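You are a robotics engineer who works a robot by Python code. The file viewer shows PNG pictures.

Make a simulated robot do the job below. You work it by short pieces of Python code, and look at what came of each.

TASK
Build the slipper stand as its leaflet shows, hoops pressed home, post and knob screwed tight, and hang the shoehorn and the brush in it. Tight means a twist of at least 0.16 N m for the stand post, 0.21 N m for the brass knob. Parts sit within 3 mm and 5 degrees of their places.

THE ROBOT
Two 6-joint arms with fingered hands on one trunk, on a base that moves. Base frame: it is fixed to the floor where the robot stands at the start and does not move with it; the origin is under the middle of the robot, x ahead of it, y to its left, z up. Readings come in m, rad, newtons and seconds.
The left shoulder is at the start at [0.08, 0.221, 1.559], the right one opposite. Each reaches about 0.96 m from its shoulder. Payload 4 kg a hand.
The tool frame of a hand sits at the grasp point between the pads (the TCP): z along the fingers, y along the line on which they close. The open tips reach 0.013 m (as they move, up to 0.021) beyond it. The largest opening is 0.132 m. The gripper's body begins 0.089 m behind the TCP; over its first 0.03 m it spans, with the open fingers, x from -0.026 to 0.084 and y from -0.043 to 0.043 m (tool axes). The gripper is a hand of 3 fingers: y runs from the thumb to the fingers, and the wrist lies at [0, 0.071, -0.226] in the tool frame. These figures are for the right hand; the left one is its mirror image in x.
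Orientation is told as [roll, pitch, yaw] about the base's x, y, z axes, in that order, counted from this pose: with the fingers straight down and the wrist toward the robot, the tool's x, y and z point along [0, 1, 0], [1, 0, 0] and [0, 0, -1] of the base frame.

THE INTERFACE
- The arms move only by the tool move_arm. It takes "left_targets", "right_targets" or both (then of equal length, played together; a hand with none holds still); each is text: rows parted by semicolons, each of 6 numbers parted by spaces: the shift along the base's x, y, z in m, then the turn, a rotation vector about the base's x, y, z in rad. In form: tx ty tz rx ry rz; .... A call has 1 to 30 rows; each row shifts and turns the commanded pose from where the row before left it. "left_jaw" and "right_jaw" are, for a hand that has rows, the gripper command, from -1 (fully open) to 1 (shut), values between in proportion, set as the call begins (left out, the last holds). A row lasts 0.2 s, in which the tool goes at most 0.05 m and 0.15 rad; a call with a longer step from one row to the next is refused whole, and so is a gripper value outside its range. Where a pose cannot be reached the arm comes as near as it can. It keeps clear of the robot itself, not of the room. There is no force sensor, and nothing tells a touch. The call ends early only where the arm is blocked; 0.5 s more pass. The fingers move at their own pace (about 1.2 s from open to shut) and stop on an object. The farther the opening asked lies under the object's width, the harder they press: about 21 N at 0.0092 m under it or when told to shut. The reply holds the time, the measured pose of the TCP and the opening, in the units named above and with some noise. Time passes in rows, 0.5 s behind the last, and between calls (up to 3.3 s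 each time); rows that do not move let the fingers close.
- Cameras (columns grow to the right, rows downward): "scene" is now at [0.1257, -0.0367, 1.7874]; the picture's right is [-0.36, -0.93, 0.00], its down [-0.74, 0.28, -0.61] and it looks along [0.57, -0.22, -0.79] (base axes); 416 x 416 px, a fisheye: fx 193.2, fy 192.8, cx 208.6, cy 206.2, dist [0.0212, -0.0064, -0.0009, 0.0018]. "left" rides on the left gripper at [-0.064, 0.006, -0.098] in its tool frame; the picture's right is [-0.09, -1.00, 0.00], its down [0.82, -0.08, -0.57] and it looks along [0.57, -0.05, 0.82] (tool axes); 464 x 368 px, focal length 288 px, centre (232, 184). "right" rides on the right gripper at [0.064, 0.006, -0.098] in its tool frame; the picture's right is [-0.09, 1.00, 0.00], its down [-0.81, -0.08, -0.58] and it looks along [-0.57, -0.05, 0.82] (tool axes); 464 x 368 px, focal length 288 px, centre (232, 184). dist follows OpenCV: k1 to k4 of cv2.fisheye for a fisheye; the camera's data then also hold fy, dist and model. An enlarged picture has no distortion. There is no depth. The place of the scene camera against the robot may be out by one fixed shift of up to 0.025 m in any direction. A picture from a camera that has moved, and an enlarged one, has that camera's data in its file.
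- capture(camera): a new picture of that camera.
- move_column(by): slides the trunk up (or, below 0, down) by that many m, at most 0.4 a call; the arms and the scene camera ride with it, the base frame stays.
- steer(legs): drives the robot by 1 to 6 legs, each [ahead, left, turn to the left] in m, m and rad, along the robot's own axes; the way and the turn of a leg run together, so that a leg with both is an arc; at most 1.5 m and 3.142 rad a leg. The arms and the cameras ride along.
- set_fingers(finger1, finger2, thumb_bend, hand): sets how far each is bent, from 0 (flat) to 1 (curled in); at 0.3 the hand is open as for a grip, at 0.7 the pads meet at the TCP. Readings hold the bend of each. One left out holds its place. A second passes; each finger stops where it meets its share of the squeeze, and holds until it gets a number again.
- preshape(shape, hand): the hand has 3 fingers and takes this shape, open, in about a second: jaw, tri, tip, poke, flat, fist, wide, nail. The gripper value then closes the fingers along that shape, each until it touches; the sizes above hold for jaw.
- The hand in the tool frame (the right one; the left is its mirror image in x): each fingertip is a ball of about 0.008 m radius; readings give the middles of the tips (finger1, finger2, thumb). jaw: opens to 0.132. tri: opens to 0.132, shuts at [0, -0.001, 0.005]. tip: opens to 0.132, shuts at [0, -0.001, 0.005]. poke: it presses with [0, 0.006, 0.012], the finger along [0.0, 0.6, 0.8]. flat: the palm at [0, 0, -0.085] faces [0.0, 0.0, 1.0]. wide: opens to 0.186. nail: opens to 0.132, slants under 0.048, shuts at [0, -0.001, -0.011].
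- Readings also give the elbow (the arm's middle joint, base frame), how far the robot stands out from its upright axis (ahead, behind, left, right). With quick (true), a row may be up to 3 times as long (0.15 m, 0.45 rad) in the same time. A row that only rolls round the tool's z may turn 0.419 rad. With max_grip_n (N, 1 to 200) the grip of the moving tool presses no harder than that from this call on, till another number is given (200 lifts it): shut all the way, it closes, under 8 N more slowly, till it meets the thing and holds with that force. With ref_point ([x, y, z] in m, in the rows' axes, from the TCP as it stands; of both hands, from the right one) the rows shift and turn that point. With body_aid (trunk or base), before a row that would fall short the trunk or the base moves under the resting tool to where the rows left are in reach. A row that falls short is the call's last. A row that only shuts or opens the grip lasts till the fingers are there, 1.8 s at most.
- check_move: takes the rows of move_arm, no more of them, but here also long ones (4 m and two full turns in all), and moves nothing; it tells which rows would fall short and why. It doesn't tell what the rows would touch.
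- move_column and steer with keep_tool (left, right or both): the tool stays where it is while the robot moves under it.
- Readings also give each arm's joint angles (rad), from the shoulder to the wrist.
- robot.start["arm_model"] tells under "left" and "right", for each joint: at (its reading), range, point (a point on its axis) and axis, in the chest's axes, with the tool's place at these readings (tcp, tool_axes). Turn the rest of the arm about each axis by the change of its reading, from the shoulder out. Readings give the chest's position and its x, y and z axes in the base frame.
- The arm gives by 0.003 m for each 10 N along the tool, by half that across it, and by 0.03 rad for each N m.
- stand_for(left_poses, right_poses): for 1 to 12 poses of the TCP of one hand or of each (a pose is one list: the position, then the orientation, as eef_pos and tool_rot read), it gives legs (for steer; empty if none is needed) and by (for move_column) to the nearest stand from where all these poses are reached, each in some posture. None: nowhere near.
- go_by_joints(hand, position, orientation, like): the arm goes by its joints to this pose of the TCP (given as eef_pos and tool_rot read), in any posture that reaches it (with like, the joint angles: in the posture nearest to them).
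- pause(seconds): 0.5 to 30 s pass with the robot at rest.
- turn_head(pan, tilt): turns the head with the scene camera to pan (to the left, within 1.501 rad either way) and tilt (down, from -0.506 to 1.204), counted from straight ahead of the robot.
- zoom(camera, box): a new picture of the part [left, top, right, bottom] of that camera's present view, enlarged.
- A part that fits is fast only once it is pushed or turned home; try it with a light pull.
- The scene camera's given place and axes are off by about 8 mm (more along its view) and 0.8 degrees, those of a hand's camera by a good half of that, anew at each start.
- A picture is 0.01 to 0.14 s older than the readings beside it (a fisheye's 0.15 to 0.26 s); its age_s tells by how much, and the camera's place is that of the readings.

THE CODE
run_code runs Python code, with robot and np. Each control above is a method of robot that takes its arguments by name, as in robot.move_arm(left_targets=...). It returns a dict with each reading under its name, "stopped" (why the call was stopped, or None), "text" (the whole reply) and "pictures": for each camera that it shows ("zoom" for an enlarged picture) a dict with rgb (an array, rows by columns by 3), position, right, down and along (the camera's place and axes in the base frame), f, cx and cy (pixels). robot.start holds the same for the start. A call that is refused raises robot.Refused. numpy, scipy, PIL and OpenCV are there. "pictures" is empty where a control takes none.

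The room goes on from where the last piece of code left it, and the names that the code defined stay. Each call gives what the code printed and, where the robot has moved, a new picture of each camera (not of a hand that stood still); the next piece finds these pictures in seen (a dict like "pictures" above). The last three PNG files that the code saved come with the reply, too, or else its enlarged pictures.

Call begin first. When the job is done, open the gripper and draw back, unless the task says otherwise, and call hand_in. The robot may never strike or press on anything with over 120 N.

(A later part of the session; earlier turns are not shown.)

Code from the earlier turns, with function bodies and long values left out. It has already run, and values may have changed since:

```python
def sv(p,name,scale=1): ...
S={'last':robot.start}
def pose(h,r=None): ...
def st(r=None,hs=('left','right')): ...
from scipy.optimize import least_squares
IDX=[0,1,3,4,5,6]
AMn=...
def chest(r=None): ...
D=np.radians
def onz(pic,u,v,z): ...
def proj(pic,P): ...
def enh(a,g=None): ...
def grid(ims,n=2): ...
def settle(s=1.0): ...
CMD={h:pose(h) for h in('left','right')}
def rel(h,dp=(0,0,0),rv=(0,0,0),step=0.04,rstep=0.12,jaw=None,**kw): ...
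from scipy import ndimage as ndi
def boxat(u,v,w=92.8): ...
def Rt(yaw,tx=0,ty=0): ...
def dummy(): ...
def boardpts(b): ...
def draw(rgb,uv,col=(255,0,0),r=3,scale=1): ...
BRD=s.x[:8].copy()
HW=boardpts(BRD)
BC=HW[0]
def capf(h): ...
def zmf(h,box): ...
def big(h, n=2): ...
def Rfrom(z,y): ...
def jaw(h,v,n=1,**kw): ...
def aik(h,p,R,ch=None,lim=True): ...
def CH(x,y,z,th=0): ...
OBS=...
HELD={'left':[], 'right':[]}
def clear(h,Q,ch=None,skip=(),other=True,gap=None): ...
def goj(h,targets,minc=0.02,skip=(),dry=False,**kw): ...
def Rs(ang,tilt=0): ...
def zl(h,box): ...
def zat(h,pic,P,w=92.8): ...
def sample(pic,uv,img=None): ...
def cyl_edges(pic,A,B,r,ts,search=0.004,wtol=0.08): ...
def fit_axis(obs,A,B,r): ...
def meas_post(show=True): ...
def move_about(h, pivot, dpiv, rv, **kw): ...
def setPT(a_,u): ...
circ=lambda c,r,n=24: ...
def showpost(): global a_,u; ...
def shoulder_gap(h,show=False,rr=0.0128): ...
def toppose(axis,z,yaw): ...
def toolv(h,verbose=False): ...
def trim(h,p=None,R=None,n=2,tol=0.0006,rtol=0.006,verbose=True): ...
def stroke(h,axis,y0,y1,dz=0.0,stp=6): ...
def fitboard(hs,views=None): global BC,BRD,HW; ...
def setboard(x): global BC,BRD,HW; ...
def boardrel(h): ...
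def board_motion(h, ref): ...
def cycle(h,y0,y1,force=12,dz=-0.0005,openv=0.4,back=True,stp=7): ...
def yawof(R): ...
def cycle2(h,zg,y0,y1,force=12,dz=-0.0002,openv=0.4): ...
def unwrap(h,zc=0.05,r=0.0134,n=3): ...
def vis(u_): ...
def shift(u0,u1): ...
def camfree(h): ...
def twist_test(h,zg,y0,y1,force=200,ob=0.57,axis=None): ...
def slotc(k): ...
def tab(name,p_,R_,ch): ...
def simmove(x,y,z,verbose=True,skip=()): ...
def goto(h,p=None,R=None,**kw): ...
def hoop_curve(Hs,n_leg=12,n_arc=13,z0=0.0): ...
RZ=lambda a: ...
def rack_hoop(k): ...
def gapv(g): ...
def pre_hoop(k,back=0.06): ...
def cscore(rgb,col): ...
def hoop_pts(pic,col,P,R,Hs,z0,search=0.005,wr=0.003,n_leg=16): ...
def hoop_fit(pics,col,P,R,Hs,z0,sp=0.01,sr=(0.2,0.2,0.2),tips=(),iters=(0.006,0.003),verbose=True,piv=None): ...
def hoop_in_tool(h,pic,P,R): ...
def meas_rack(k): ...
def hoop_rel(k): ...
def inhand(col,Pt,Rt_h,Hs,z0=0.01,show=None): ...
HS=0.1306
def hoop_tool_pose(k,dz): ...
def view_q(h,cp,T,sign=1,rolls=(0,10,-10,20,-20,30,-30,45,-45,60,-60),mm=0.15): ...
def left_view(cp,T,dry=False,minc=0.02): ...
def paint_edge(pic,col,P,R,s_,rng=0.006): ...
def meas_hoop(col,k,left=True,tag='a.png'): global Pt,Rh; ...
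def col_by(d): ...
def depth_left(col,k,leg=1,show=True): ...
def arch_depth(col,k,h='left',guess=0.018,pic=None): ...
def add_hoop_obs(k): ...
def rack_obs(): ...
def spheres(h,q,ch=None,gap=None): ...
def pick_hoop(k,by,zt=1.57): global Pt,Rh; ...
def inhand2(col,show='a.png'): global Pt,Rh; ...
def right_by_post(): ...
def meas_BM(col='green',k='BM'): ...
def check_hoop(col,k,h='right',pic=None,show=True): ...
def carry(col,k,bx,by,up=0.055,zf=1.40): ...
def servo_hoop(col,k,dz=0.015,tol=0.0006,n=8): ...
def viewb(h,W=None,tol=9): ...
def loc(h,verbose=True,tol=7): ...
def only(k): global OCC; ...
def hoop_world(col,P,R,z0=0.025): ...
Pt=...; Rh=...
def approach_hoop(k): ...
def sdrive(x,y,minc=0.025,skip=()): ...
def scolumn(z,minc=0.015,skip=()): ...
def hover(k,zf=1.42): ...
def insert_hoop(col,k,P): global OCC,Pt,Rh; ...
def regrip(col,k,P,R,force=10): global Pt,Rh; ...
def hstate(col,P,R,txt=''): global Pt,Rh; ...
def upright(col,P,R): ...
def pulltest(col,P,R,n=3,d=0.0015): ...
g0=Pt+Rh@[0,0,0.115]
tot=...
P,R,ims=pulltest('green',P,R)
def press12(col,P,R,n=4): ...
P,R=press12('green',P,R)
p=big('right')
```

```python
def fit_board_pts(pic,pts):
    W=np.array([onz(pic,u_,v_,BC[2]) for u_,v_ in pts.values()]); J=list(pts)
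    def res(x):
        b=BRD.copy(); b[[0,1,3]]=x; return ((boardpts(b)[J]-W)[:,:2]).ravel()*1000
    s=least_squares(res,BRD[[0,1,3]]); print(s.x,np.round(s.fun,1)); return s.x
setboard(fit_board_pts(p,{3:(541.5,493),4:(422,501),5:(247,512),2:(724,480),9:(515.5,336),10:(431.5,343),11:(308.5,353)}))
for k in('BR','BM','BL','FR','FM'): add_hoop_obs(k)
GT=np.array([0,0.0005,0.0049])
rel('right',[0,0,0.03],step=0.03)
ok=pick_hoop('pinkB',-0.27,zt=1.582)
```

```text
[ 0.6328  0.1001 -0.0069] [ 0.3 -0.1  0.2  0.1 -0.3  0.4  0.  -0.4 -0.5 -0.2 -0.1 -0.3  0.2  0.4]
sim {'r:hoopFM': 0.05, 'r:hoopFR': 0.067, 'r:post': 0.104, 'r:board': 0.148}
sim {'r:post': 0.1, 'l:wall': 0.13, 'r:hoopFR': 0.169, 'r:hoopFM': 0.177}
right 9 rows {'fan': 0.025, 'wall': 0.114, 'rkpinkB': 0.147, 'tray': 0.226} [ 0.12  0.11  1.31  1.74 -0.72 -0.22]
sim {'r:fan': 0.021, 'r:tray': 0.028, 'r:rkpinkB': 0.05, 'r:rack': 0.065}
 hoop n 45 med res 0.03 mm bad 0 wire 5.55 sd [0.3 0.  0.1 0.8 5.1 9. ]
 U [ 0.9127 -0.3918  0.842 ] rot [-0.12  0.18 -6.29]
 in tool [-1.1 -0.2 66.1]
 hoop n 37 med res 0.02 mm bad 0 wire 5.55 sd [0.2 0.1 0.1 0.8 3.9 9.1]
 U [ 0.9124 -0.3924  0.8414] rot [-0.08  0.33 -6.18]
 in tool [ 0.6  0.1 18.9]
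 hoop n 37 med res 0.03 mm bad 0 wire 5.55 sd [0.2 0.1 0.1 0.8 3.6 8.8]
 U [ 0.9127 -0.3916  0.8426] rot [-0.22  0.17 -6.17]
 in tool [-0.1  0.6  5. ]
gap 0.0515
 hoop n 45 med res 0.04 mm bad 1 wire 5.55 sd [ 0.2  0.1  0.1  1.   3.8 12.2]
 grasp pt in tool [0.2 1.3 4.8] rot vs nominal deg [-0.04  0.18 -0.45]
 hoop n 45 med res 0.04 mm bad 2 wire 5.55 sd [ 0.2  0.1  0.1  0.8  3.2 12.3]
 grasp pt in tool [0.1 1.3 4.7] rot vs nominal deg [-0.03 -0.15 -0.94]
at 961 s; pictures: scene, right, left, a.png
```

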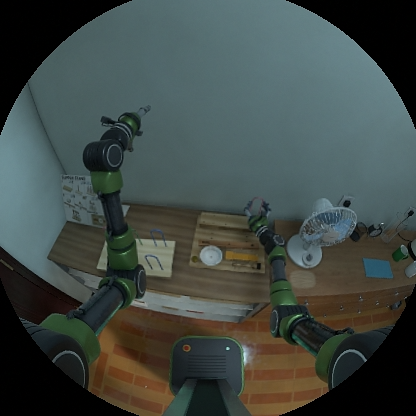

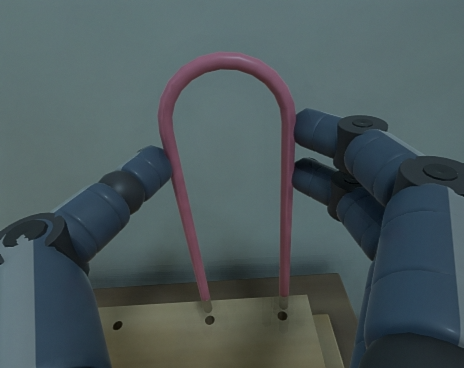

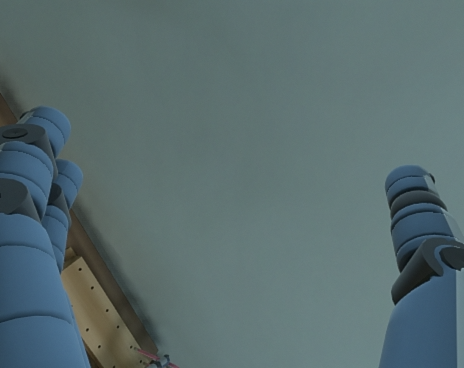

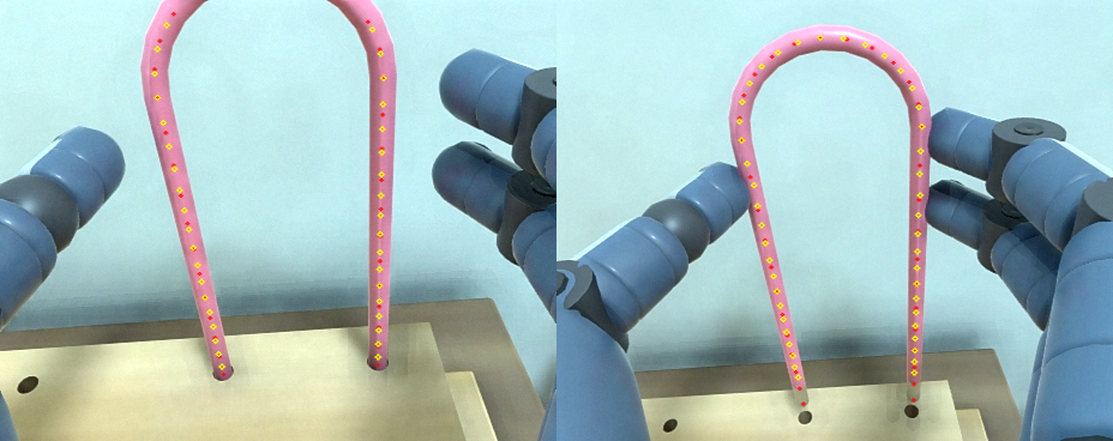

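```python
ok=scolumn(1.582,minc=0.002) and sdrive(-0.04,0.08,minc=0.02)
if ok:
    inhand2('pink'); pf,Rf=hoop_tool_pose('FL',0.03); p0=pose('right')[0]
    ok=goj('right',[(np.array([0.575,p0[1],p0[2]+0.005]),Rf)]) and sdrive(-0.06,0.235) and hover('FL',zf=1.44)
if ok:
    only('FL'); loc('right',tol=12); ok,P,R=servo_hoop('pink','FL'); print(ok)
```

```text
sim {'r:fan': 0.023, 'r:rack': 0.026, 'r:tray': 0.029, 'r:wall': 0.057}
sim {'r:fan': 0.039, 'r:wall': 0.063, 'r:hoopBR': 0.095, 'l:wall': 0.131}
 hoop n 57 med res 0.08 mm bad 1 wire 5.70 sd [0.2 0.  0.1 0.6 1.8 3.6]
 tips 2 grasp pt in tool [0.1 1.3 5.2] rot [-0.04 -0.27 -0.53]
right 6 rows {'hoopFR': 0.089, 'hoopBR': 0.09, 'tray': 0.166, 'board': 0.184} [ 0.27 -0.14  1.6   1.64 -0.97 -0.12]
sim {'r:hoopFR': 0.044, 'r:hoopFM': 0.063, 'r:post': 0.08, 'r:hoopBR': 0.125}
right 9 rows {'post': 0.027, 'hoopFR': 0.047, 'hoopFM': 0.05, 'hoopBM': 0.111} [-0.42 -0.06  1.53  1.92 -0.29 -0.36]
right 2 rows {'hoopFM': 0.073, 'post': 0.085, 'hoopBL': 0.12, 'hoopBM': 0.139} [-0.42 -0.05  1.48  2.04 -0.31 -0.48]
sim {'r:board': 0.031, 'r:hoopFM': 0.045, 'r:table': 0.062, 'r:post': 0.086}
right holes [5, 6] corr [-0.9  0.4 -1.1  0.2  0.5 -0.3] rms 0.00
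 hoop n 57 med res 0.05 mm bad 2 wire 5.40 sd [0.2 0.  0.1 0.6 2.4 5.5]
 tips-holes mm [[1.47, 1.83, 30.5], [1.75, 1.83, 30.57]] rot needed deg [-0.08  0.05  0.32] tips used 2 in tool [0.  1.2 5.6]
 hoop n 55 med res 0.07 mm bad 3 wire 5.40 sd [0.3 0.1 0.1 0.8 3.3 8.2]
 tips-holes mm [[-0.34, -0.21, 16.39], [0.13, -0.22, 16.43]] rot needed deg [-0.04  0.25  0.54] tips used 2 in tool [0.  1.2 5.5]
True
at 979 s; pictures: scene, right, left, a.png
```

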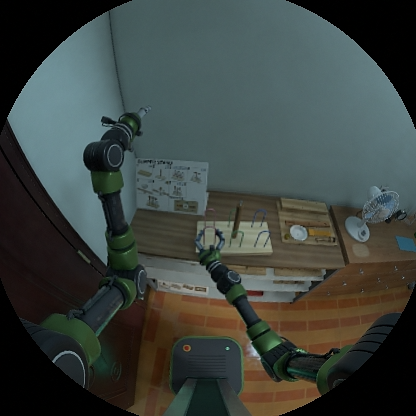

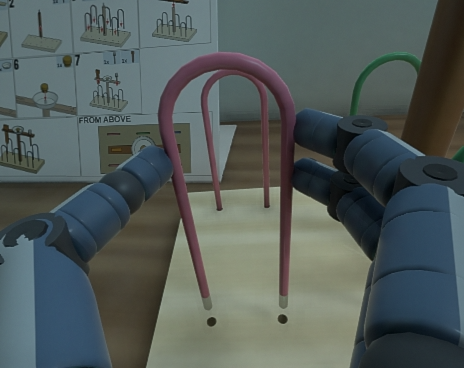

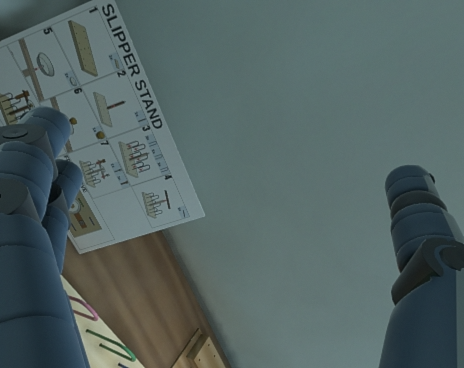

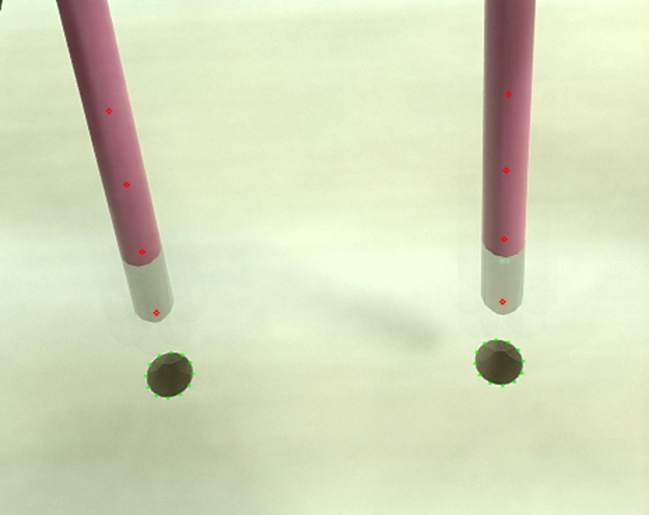

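```python
h0=P[2]-BC[2]; g0=Pt+Rh@[0,0,0.115]; z0=pose('right')[0][2]
col_by(-(h0+0.004)); P,R=hstate('pink',P-[0,0,h0+0.004],R,'entered'); ims=[enh(zmf('right',[175,250,315,361])['rgb'])]
if np.linalg.norm(Pt+Rh@[0,0,0.115]-g0)<0.0009 and z0-pose('right')[0][2]>h0+0.0015:
    col_by(-0.013); P,R=hstate('pink',P-[0,0,0.013],R,'bottom'); P,R=press12('pink',P,R); ims.append(enh(zmf('right',[175,250,315,361])['rgb']))
    HELD['right']=[]; add_hoop_obs('FL'); OCC=set(range(13))
sv(np.hstack(ims),'a.png',1.3)
```

```text
entered in hand [0.01 1.21 5.67] tilt [-0.06 -0.06 -0.91] depth 4.2 gap 0.0517
  bottom in hand [0.03 1.21 5.78] tilt [ 0.11 -0.1  -0.86] depth 16.0 gap 0.0517
  press in hand [0.23 1.23 5.77] tilt [-0.11  0.04 -0.84] depth 16.2 gap 0.0517
  press in hand [0.75 0.98 6.34] tilt [-0.17  0.43 -0.61] depth 17.3 gap 0.0511
  press in hand [1.19 1.02 6.52] tilt [-0.05  0.56 -0.4 ] depth 16.9 gap 0.051
  press in hand [1.76 1.11 6.5 ] tilt [-0.24  0.76 -0.34] depth 15.7 gap 0.051
  released in hand [1.62 0.4  6.12] tilt [-0.24  0.11 -0.09] depth 16.7 gap 0.0765
at 990 s; pictures: scene, right, left, a.png
```

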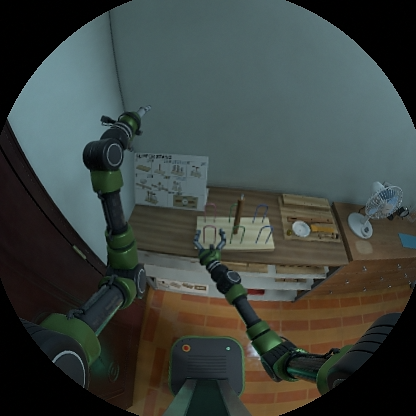

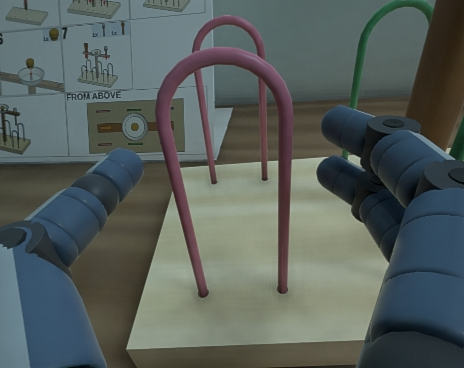

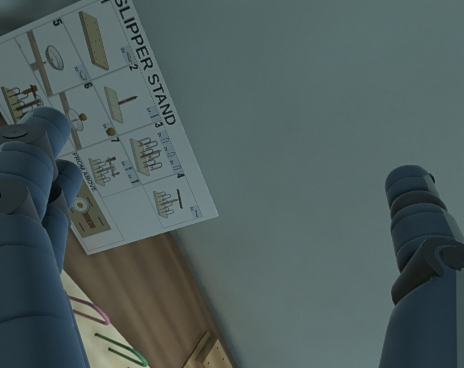

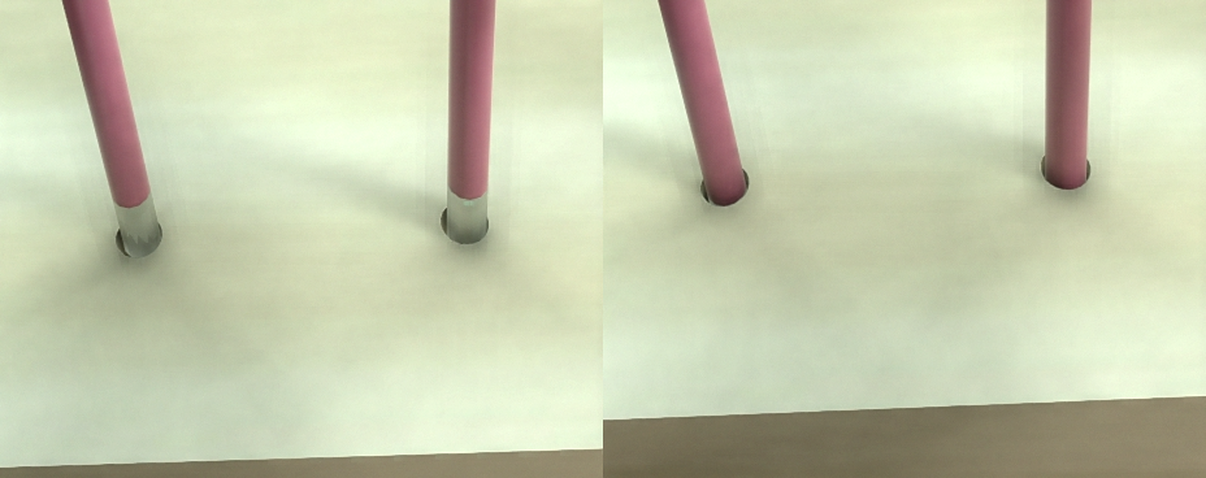

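```python
P,R=regrip('pink','FL',P,R,force=2)
P,R,ims=pulltest('pink',P,R,n=2,d=0.002)
jaw('right',gapv(0.078)); rel('right',-CMD['right'][1][:,2]*0.06+[0,0,0.02],step=0.02); jaw('right',-1)
ok=scolumn(1.56)
ok=ok and goj('right',[(np.array([0.50,0.13,1.10]),Rs(5,20))]); settle(1.0)
p=capf('right'); ims=[]
for k in('BL','BM','BR','FL','FM','FR'):
    z=zmf('right',boxat(*proj(p,slotc(k)+[0,0,0.005]),77)); ims.append(enh(z['rgb']))
sv(grid(ims,3),'a.png')
```

```text
gripped in hand [0.55 1.   5.11] tilt [-0.09  0.19 -0.38] depth 16.3 gap 0.0534
  pull in hand [-1.29  1.75  5.26] tilt [-0.2   0.57 -0.46] depth 16.1 gap 0.0534
  pull in hand [-3.38  1.49  5.37] tilt [-0.24  0.38 -0.29] depth 16.5 gap 0.0534
sim {'r:hoopFM': 0.051, 'r:hoopFL': 0.063, 'r:post': 0.107, 'r:board': 0.122}
right 10 rows {'post': 0.09, 'hoopFM': 0.12, 'hoopFR': 0.129, 'hoopFL': 0.133} [-0.11 -0.28  1.93  1.11 -0.78  0.62]
at 1006 s; pictures: scene, right, left, a.png
```

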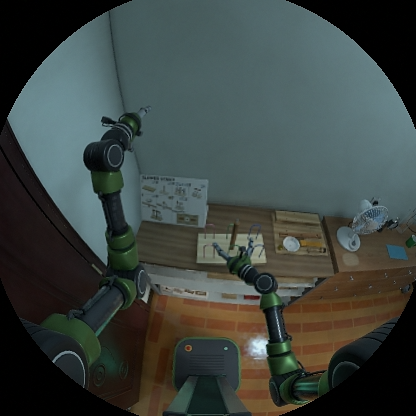

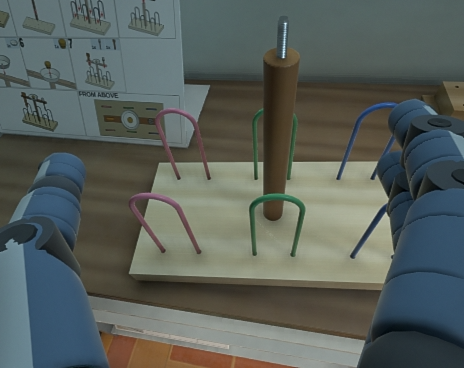

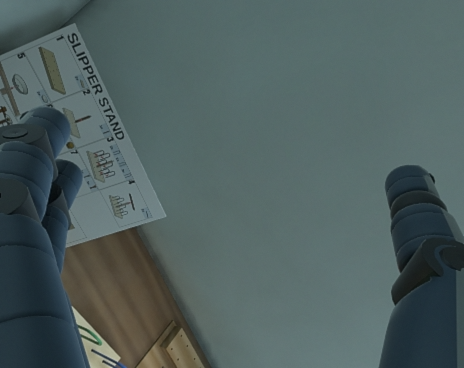

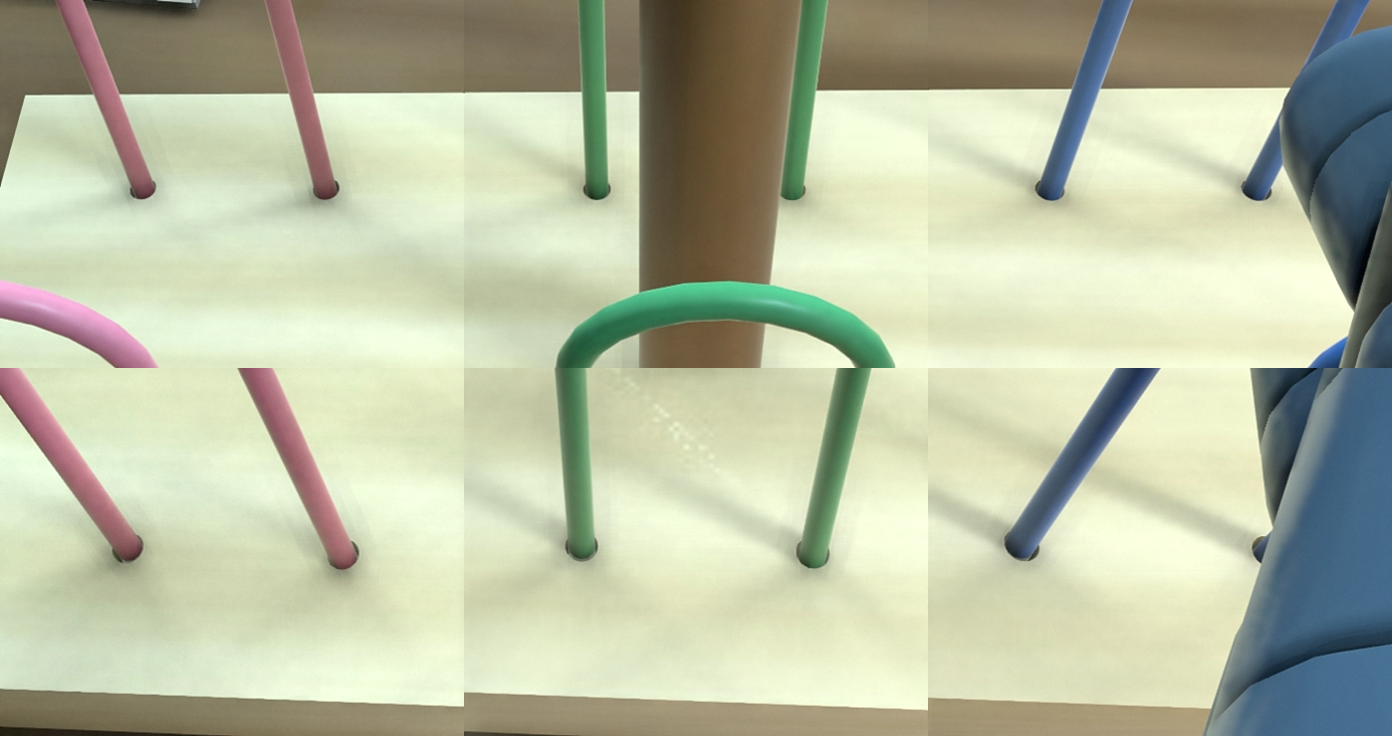

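```python
def arch_grasp(k,tilt):
    # tilt>0: hand body leans to +y
    t=D(tilt); c=slotc(k)+[0,0,0.1136]; out=np.array([0,np.sin(t),np.cos(t)])
    Rg=Rfrom(-out,[-1,0,0]); return c+out*(0.0235+0.0048),Rg
for k,tilts in(('BL',(0,20)),('BM',(45,55,65)),('BR',(0,-20))):
    for t in tilts:
        pg,Rg=arch_grasp(k,t)
        for bx,by,bz in[(-0.06,0.235,1.56),(0.0,0.235,1.45),(0.03,0.235,1.40),(0.0,0.05,1.45)]:
            ch=CH(bx,by,bz); qs=[q for q in aik('right',pg,Rg,ch) if q[5]<0]
            if qs: print(k,t,(bx,by,bz),np.round(qs[0][IDX],2),clear('right',qs,ch,skip=('hoop'+k,),other=False,gap=0.02))
```

```text
BL 0 (0.0, 0.235, 1.45) [-0.37  0.59  1.19 -0.25 -1.14 -2.75] {'post': 0.039, 'leaf': 0.042, 'hoopFL': 0.072, 'hoopBM': 0.076}
BL 0 (0.03, 0.235, 1.4) [-0.39  0.54  1.43 -0.25 -1.32 -2.78] {'post': 0.039, 'leaf': 0.042, 'hoopFL': 0.072, 'hoopBM': 0.076}
BL 0 (0.0, 0.05, 1.45) [-0.63  1.03  0.38 -0.51 -0.88 -2.29] {'post': 0.039, 'leaf': 0.042, 'hoopFL': 0.072, 'hoopBM': 0.076}
BL 20 (0.0, 0.235, 1.45) [-0.5   0.72  0.93 -0.62 -1.18 -2.67] {'leaf': 0.038, 'hoopFL': 0.068, 'post': 0.082, 'hoopBM': 0.085}
BL 20 (0.03, 0.235, 1.4) [-0.52  0.64  1.21 -0.59 -1.36 -2.77] {'leaf': 0.038, 'hoopFL': 0.068, 'post': 0.082, 'hoopBM': 0.085}
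BM 45 (0.0, 0.235, 1.45) [-0.45  0.68  0.82 -0.97 -1.19 -2.75] {'post': 0.004, 'hoopBL': 0.024, 'leaf': 0.057, 'hoopFM': 0.068}
BM 45 (0.03, 0.235, 1.4) [-0.47  0.57  1.16 -0.92 -1.34 -2.93] {'post': 0.004, 'hoopBL': 0.024, 'leaf': 0.057, 'hoopFM': 0.068}
BM 55 (0.0, 0.235, 1.45) [-0.49  0.82  0.46 -1.19 -1.18 -2.58] {'hoopBL': 0.0, 'post': 0.008, 'leaf': 0.05, 'hoopFM': 0.067}
BM 55 (0.03, 0.235, 1.4) [-0.52  0.62  0.98 -1.09 -1.33 -2.87] {'hoopBL': 0.0, 'post': 0.008, 'leaf': 0.05, 'hoopFM': 0.067}
BM 65 (0.03, 0.235, 1.4) [-0.55  0.69  0.74 -1.26 -1.34 -2.78] {'hoopBL': -0.023, 'post': 0.012, 'leaf': 0.047, 'hoopFL': 0.048}
BR 0 (0.0, 0.05, 1.45) [-0.26  0.53  1.3  -0.18 -1.16 -2.87] {'post': 0.065, 'hoopFR': 0.072, 'hoopBM': 0.076, 'hoopFM': 0.107}
BR -20 (0.0, 0.235, 1.45) [ 0.23  0.51  1.29  0.45 -1.17  3.  ] {'hoopFR': 0.068, 'hoopBM': 0.085, 'post': 0.103, 'hoopFM': 0.121}
BR -20 (0.0, 0.05, 1.45) [-0.11  0.47  1.34  0.22 -1.08 -2.94] {'hoopFR': 0.068, 'hoopBM': 0.085, 'post': 0.103, 'hoopFM': 0.121}
at 1006 s; pictures: none, as the robot has not moved
```

```python
def top_pull(k,tilt,minc=0.012):
    pg,Rg=arch_grasp(k,tilt); jaw('right',gapv(0.022))
    pre=pg-Rg[:,2]*0.04
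    return pg,Rg,pre
pg,Rg,pre=top_pull('BL',20)
ok=sdrive(0.0,0.235)
ok=ok and goj('right',[(np.array([0.54,0.13,1.22]),Rt(140,0,-30)),(pre+[0,0,0.11+0.06],Rg)]) and scolumn(chest()[0][2]-0.11)
ok=ok and goj('right',[(pre,Rg)],minc=0.012); settle(1.0)
p=capf('right'); hc=slotc('BL')+hoop_curve(0.1136)@RZ(BRD[3]).T
sv(draw(draw(enh(p['rgb']),proj(p,hc),r=1),proj(p,np.array([pg+Rg[:,2]*0.0048])),(0,255,0)),'a.png',2)
```

```text
sim {'r:post': 0.044, 'r:hoopFM': 0.109, 'r:hoopFL': 0.127, 'r:hoopFR': 0.146}
right 36 rows {'post': 0.036, 'leaf': 0.098, 'arm': 0.115, 'hoopFM': 0.131} [-0.51  0.76  1.15  2.56  1.4   0.34]
sim {'r:leaf': 0.043, 'r:hoopBL': 0.084, 'r:post': 0.118, 'r:hoopFL': 0.125}
right 3 rows {'hoopBL': 0.021, 'leaf': 0.039, 'hoopFL': 0.085, 'post': 0.101} [-0.51  0.73  1.03  2.54  1.28  0.42]
at 1025 s; pictures: scene, right, left, a.png
```

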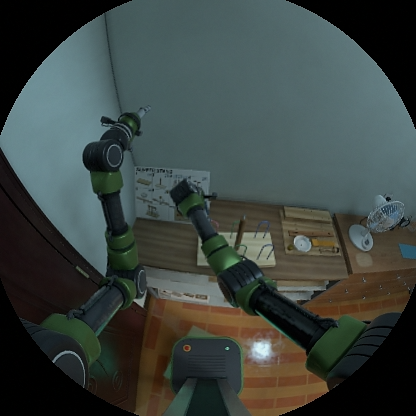

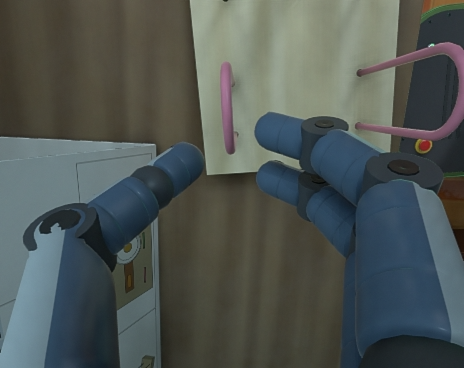

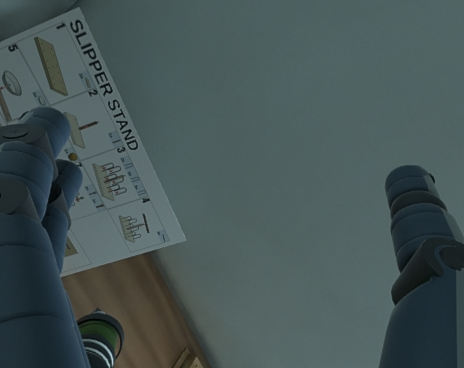

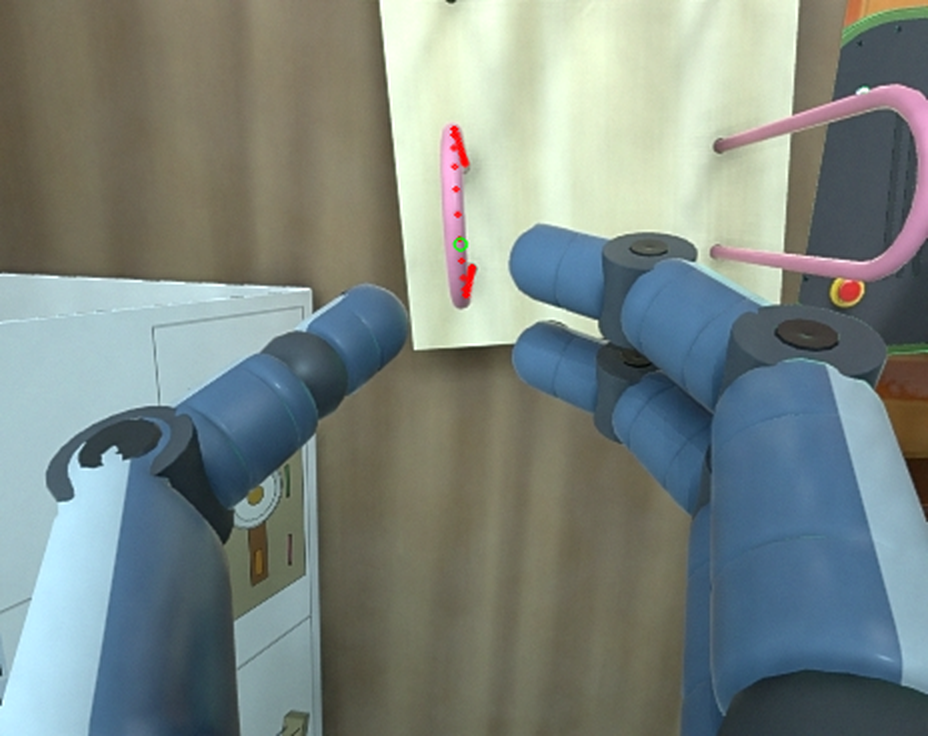

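```python
st(hs=['right'])
goto('right',pg+[0.001,0,0],Rg,step=0.012); settle(0.7)
i0=enh(zmf('right',[150,60,330,203])['rgb'])
r=jaw('right',1.0,max_grip_n=2); print(r['right_finger_gap']); i1=enh(zmf('right',[150,60,330,203])['rgb'])
col_by(0.005); print(S['last']['right_finger_gap']); i2=enh(zmf('right',[150,60,330,203])['rgb'])
sv(np.hstack([i0,i1,i2]),'a.png')
```

```text
right [0.6964, 0.2482, 1.0095] [0.351, 0.001, -3.139] gap 0.0218 q [-0.52, 0.717, 0.0, 1.051, 2.534, 1.288, 0.419]
t 1024.5 stopped None base [0.0027, 0.239, 0.003] chest [0.0088, 0.2393, 1.4492]
0.0036
0.0037
at 1030 s; pictures: scene, right, left, a.png
```

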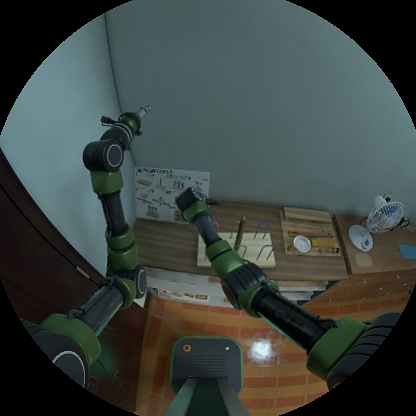

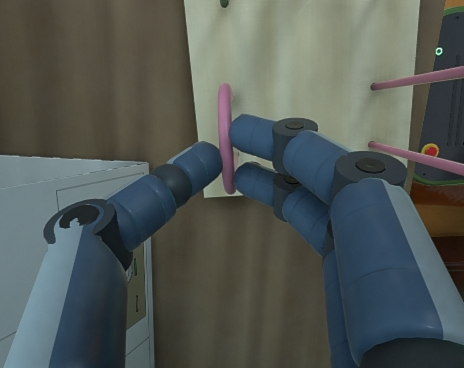

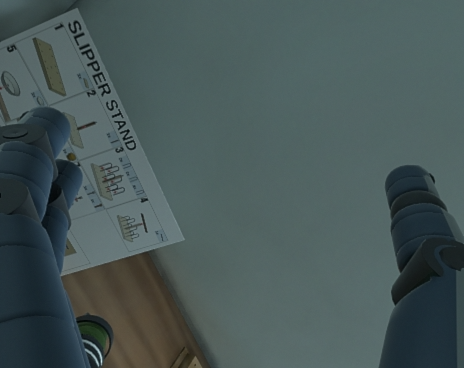

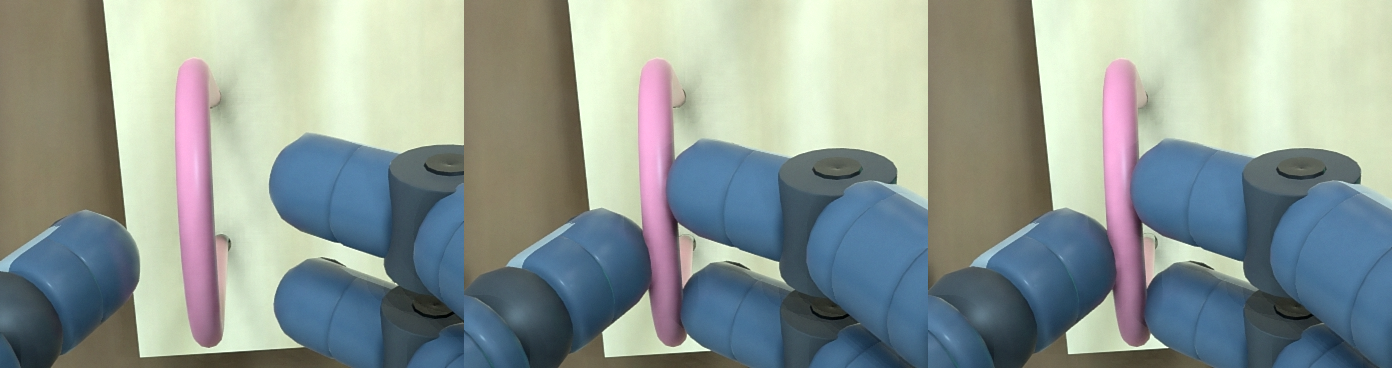

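```python
OCC=set(range(13))
ok=left_view(np.array([0.56,0.47,0.98]),slotc('BL')+[-0.04,0,0.05]); settle(1.0)
pL=capf('left'); z=zmf('left',boxat(*proj(pL,slotc('BL')+[0,0,0.005]),92))
sv(np.hstack([enh(pL['rgb']),enh(z['rgb'])])[::-1,::-1],'a.png',1.5)
```

```text
left 20 rows {'arm': -0.008, 'table': 0.082, 'board': 0.09, 'hoopFL': 0.093} [ 0.01 -0.09  1.75  0.76 -0.48  2.79]
NOT MOVED
at 1031 s; pictures: scene, a.png
```

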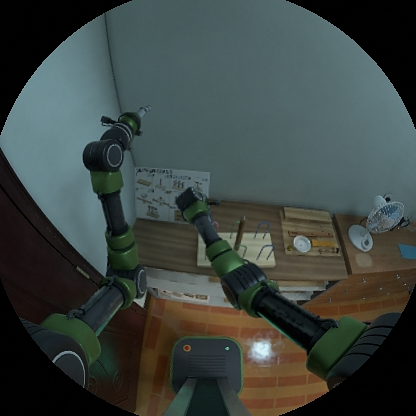

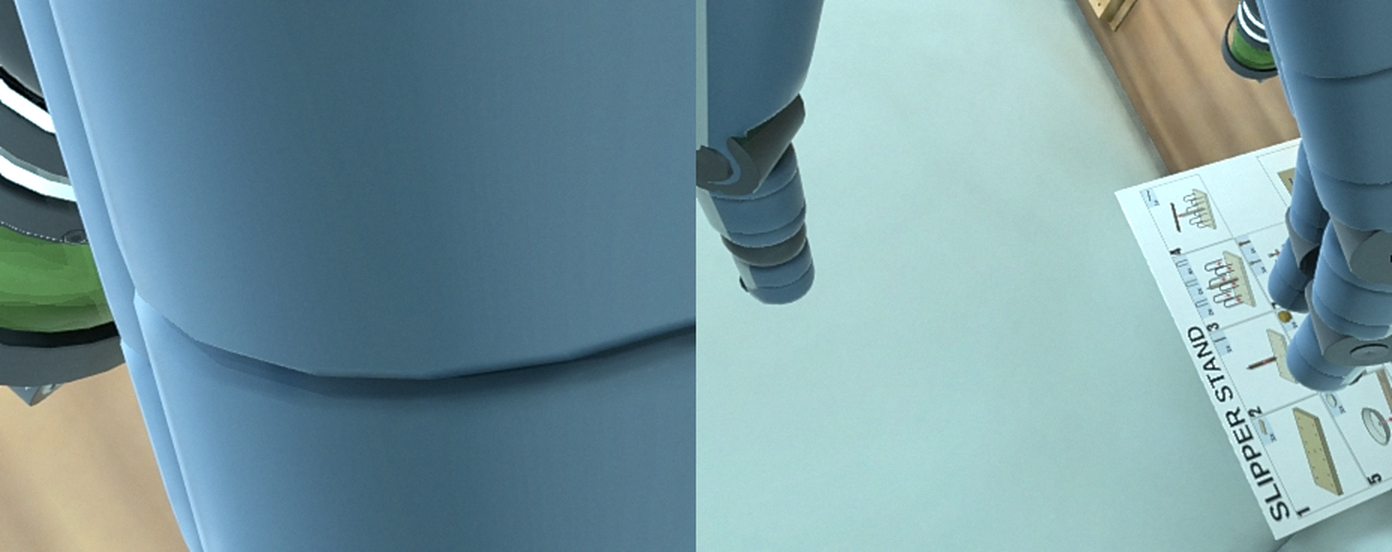

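```python
za=zmf('right',[200,75,277,136]); zb_=zmf('right',[200,125,277,186])
sv(np.hstack([enh(za['rgb']),enh(zb_['rgb'])]),'a.png',1.5); st(hs=['right'])
```

```text
right [0.6956, 0.2331, 0.9763] [0.349, -0.002, -3.142] gap 0.0037 q [-0.499, 0.684, 0.0, 1.005, 2.527, 1.21, 0.449]
t 1030.6 stopped None base [0.0027, 0.239, 0.003] chest [0.0096, 0.2391, 1.4548]
at 1031 s; pictures: a.png
```

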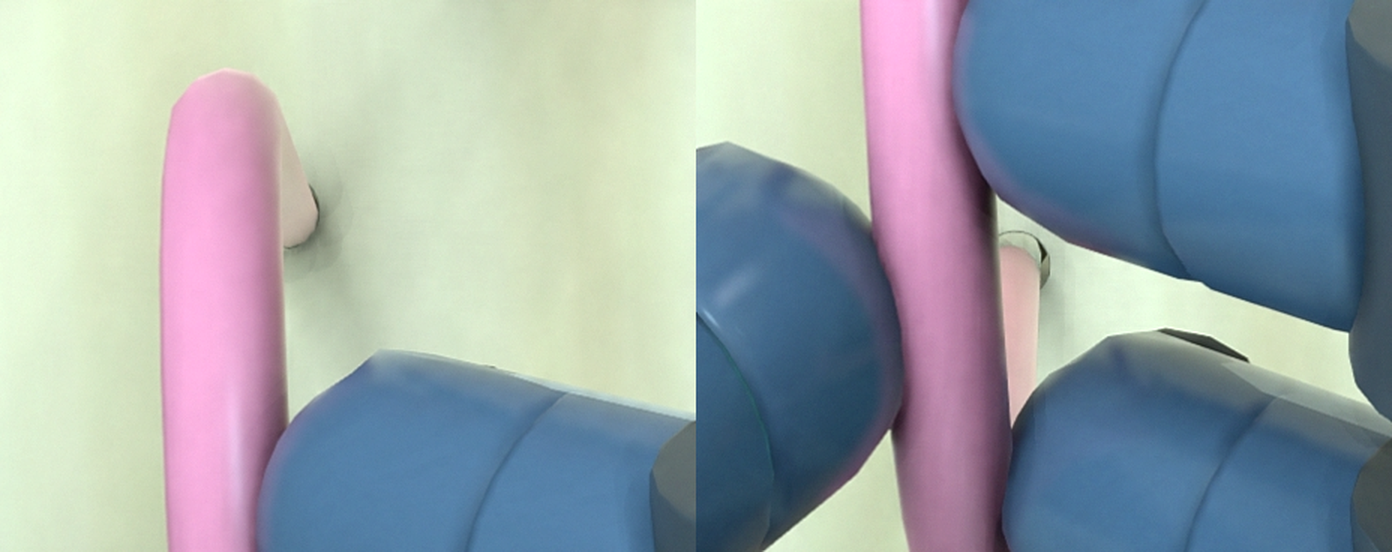

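```python
col_by(-0.0055); jaw('right',gapv(0.03)); settle(1.0); i0=enh(zmf('right',[150,60,330,203])['rgb'])
rel('right',-CMD['right'][1][:,2]*0.03,step=0.015); jaw('right',gapv(0.075))
def press_pose(k,dz):
    Rg=Rt(180+np.degrees(BRD[3])); return slotc(k)+[0,0,0.1136+0.0339+dz]-Rg@np.array([0,0.0455,0.0048]),Rg
pp,Rg=press_pose('BL',0.02); print([np.round(q[IDX],2) for q in aik('right',pp,Rg)])
goj('right',[(pp,Rg)],dry=True); print(S['last']['right_fingertips']); sv(i0,'a.png')
```

```text
[array([-0.33,  0.73,  1.05, -0.24, -1.12, -2.77])]
right 60 rows {'leaf': -0.025, 'hoopBL': 0.015, 'hoopFL': 0.073, 'arm': 0.074} [-0.33  0.73  1.05 -0.24 -1.12 -2.77]
[[0.0114, 0.0449, 0.0056], [-0.0125, 0.0455, 0.0053], [0.0006, -0.0454, 0.0044]]
at 1036 s; pictures: scene, right, left, a.png
```

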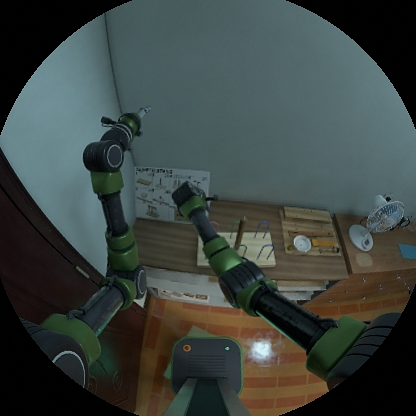

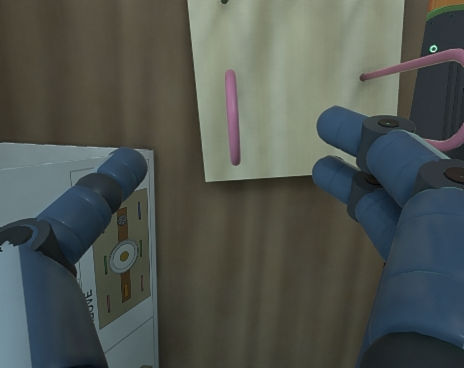

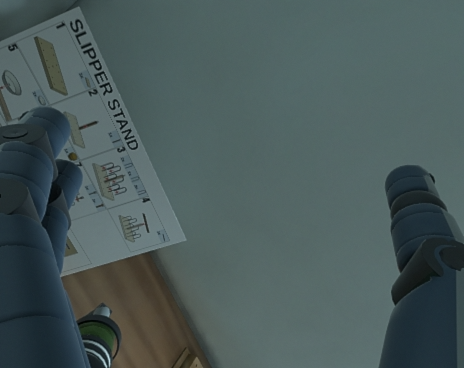

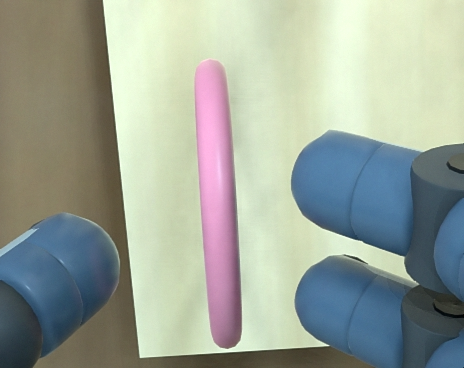

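```python
import inspect
print(st())
p=capf('scene'); sv(p['rgb'],'a.png',2)
p=capf('right'); sv(p['rgb'],'b.png',2)
```

```text
left [0.7337, 0.4803, 1.4104] [-0.835, 0.856, 2.322] gap 0.1317 q [0.052, 0.593, 0.0, 2.133, 0.305, -1.021, 2.503]
right [0.6951, 0.2443, 0.9993] [0.351, 0.0, -3.142] gap 0.0748 q [-0.513, 0.703, 0.0, 1.045, 2.532, 1.269, 0.424]
t 1035.9 stopped None base [0.0027, 0.239, 0.003] chest [0.0092, 0.2405, 1.4496]
None
at 1036 s; pictures: a.png, b.png
```

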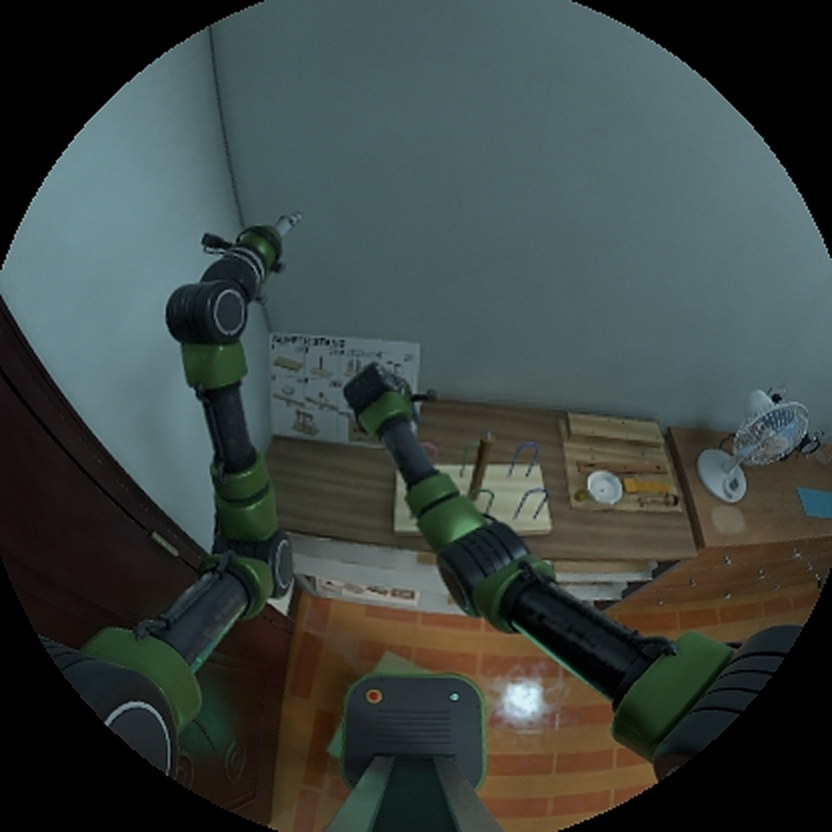

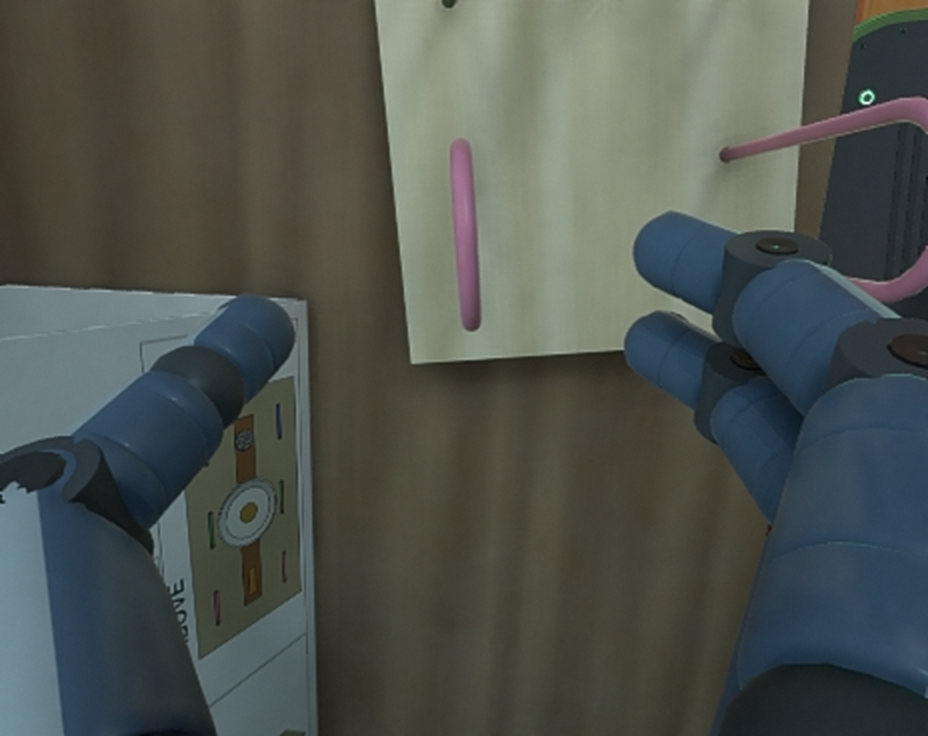

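```python
print(BRD,BC,OBS)
print(AMn['right']['rng'])
for t in (0,10,20):
    p,R=arch_grasp('BL',t); print(t,[np.round(q,2) for q in aik('right',p,R)])
```

```text
[ 0.6328  0.1001  0.831  -0.0069  0.062   0.025   0.1     0.15  ] [0.6328 0.1001 0.831 ] {'table': ([0.45, -0.55, 0], [0.96, 0.85, 0.8], True), 'wall': ([0.975, -3, 0], [2, 3, 3], True), 'lwall': ([-1, 0.76, 0], [2, 3, 3], True), 'cab': ([0.45, -1.8, 0], [0.96, -0.53, 0.81], True), 'fan': ([0.62, -0.87, 0.8], [0.87, -0.548, 1.21], True), 'rack': ([0.845, -0.44, 0.8], [0.93, -0.11, 0.843], True), 'tray': ([0.62, -0.46, 0.8], [0.95, -0.09, 0.84], True), 'leaf': ([0.76, 0.33, 0.8], [0.96, 0.78, 1.1], True), 'board': ([0.543, -0.085, 0.8], [0.723, 0.283, 0.831], False), 'post': ([0.62, 0.086, 0.83], [0.647, 0.113, 1.098], False), 'hoopBR': ([np.float64(0.6899009324824468), np.float64(-0.05427923485515512), 0.83], [np.float64(0.6979009324824468), np.float64(0.0037207651448448835), 0.974], False), 'hoopBM': ([np.float64(0.6907633002648608), np.float64(0.07070618798897746), 0.83], [np.float64(0.6987633002648608), np.float64(0.12870618798897746), 0.974], False), 'hoopBL': ([np.float64(0.6916256680472748), np.float64(0.19569161083311004), 0.83], [np.float64(0.6996256680472748), np.float64(0.25369161083311004), 0.974], False), 'hoopFR': ([np.float64(0.5658867986148699), np.float64(-0.053423568720835285), 0.83], [np.float64(0.5738867986148699), np.float64(0.0045764312791647214), 0.974], False), 'hoopFM': ([np.float64(0.5667491663972839), np.float64(0.0715618541232973), 0.83], [np.float64(0.5747491663972839), np.float64(0.1295618541232973), 0.974], False), 'hoopFL': ([np.float64(0.5676115341796979), np.float64(0.19654727696742985), 0.83], [np.float64(0.5756115341796979), np.float64(0.25454727696742985), 0.974], False)}
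[[-1.8675  1.8675]
 [-1.1519  2.1642]
 [ 0.      0.    ]
 [ 0.0349  2.5656]
 [-2.8623  2.8623]
 [-2.0071  2.0071]
 [-3.002   3.002 ]]
0 [array([-0.36,  0.57,  0.  ,  1.23, -0.25, -1.15, -2.76])]
10 [array([-0.43,  0.63,  0.  ,  1.13, -0.43, -1.18, -2.73]), array([-0.43,  0.63,  0.  ,  1.13,  2.71,  1.18,  0.41])]
20 [array([-0.49,  0.69,  0.  ,  0.98, -0.61, -1.2 , -2.69]), array([-0.49,  0.69,  0.  ,  0.98,  2.53,  1.2 ,  0.45])]
at 1036 s; pictures: none, as the robot has not moved
```

```python
p=capf('right'); print(p['position'])
z=zmf('right',[170,40,370,199])
P0=slotc('BL')+[0,0,-0.017]
im=draw(enh(z['rgb']),proj(z,P0+hoop_curve(HS,z0=0.017)@RZ(BRD[3]).T),r=1)
sv(im,'a.png',2)
```

```text
[0.6877 0.2206 1.1199]
at 1036 s; pictures: a.png
```

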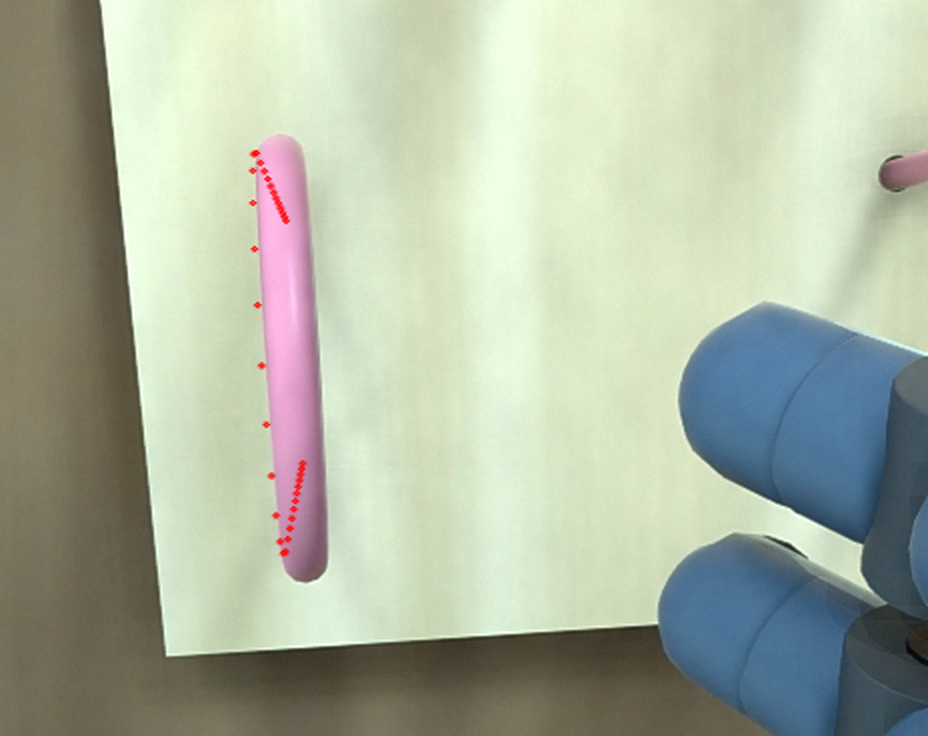

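```python
def arch_off(col,k,h='right',ys=(-0.018,-0.012,0.0),show=None,w=140,lean=0):
    p=capf(h); c=slotc(k)+[0,0,0.1136]; z=zat(h,p,c+[0,0,0.02],w); out=[]; Rb=RZ(BRD[3]); uvs=[]
    for y in ys:
        xs=np.linspace(-0.016,0.016,161); P=c+np.c_[xs,np.full(161,y),np.full(161,np.sqrt(0.025**2-y*y))]@Rb.T
        uv=proj(z,P); a=sample(z,uv); s=a/ (a.sum(1,keepdims=True)+1e-6)
        m={'pink':s[:,0]-s[:,1]>0.035,'green':(s[:,1]-s[:,0]>0.09)&(s[:,1]-s[:,2]>0.06),'blue':(s[:,2]-s[:,1]>0.12)}[col]
        lab,n=ndi.label(m)
        if n==0: continue
        i=1+np.argmax([(lab==j+1).sum() for j in range(n)]); xx=xs[lab==i]; out.append((round(1000*(xx[0]+xx[-1])/2,1),round(1000*(xx[-1]-xx[0]),1))); uvs+=[uv[lab==i][0],uv[lab==i][-1]]
    if show: sv(draw(enh(z['rgb']),uvs,(255,255,0),2),show,1)
    return out
print(arch_off('pink','BL'))
pg,Rg=arch_grasp('BL',10); 
print(goj('right',[(pg+Rg@[0,0,-0.025],Rg)],skip=('hoopBL',),minc=0.005))
settle(0.5); st(); print(arch_off('pink','BL',show='a.png'))
```

```text
[(np.float64(-4.1), np.float64(5.4)), (np.float64(-4.2), np.float64(5.6)), (np.float64(-4.2), np.float64(5.6))]
right 3 rows {'leaf': 0.03, 'hoopFL': 0.061, 'post': 0.065, 'hoopBM': 0.094} [-0.43  0.64  1.18  2.71  1.24  0.39]
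True
left [0.7336, 0.4799, 1.4105] [-0.835, 0.856, 2.32] gap 0.1317 q [0.052, 0.593, 0.0, 2.133, 0.305, -1.021, 2.503]
right [0.695, 0.2344, 0.9984] [0.177, -0.002, -3.14] gap 0.075 q [-0.443, 0.635, 0.0, 1.192, 2.709, 1.25, 0.393]
t 1037.4 stopped None base [0.0027, 0.239, 0.003] chest [0.0091, 0.2401, 1.4496]
[(np.float64(-4.2), np.float64(5.6)), (np.float64(-4.2), np.float64(5.6)), (np.float64(-4.2), np.float64(5.6))]
at 1037 s; pictures: scene, right, a.png
```

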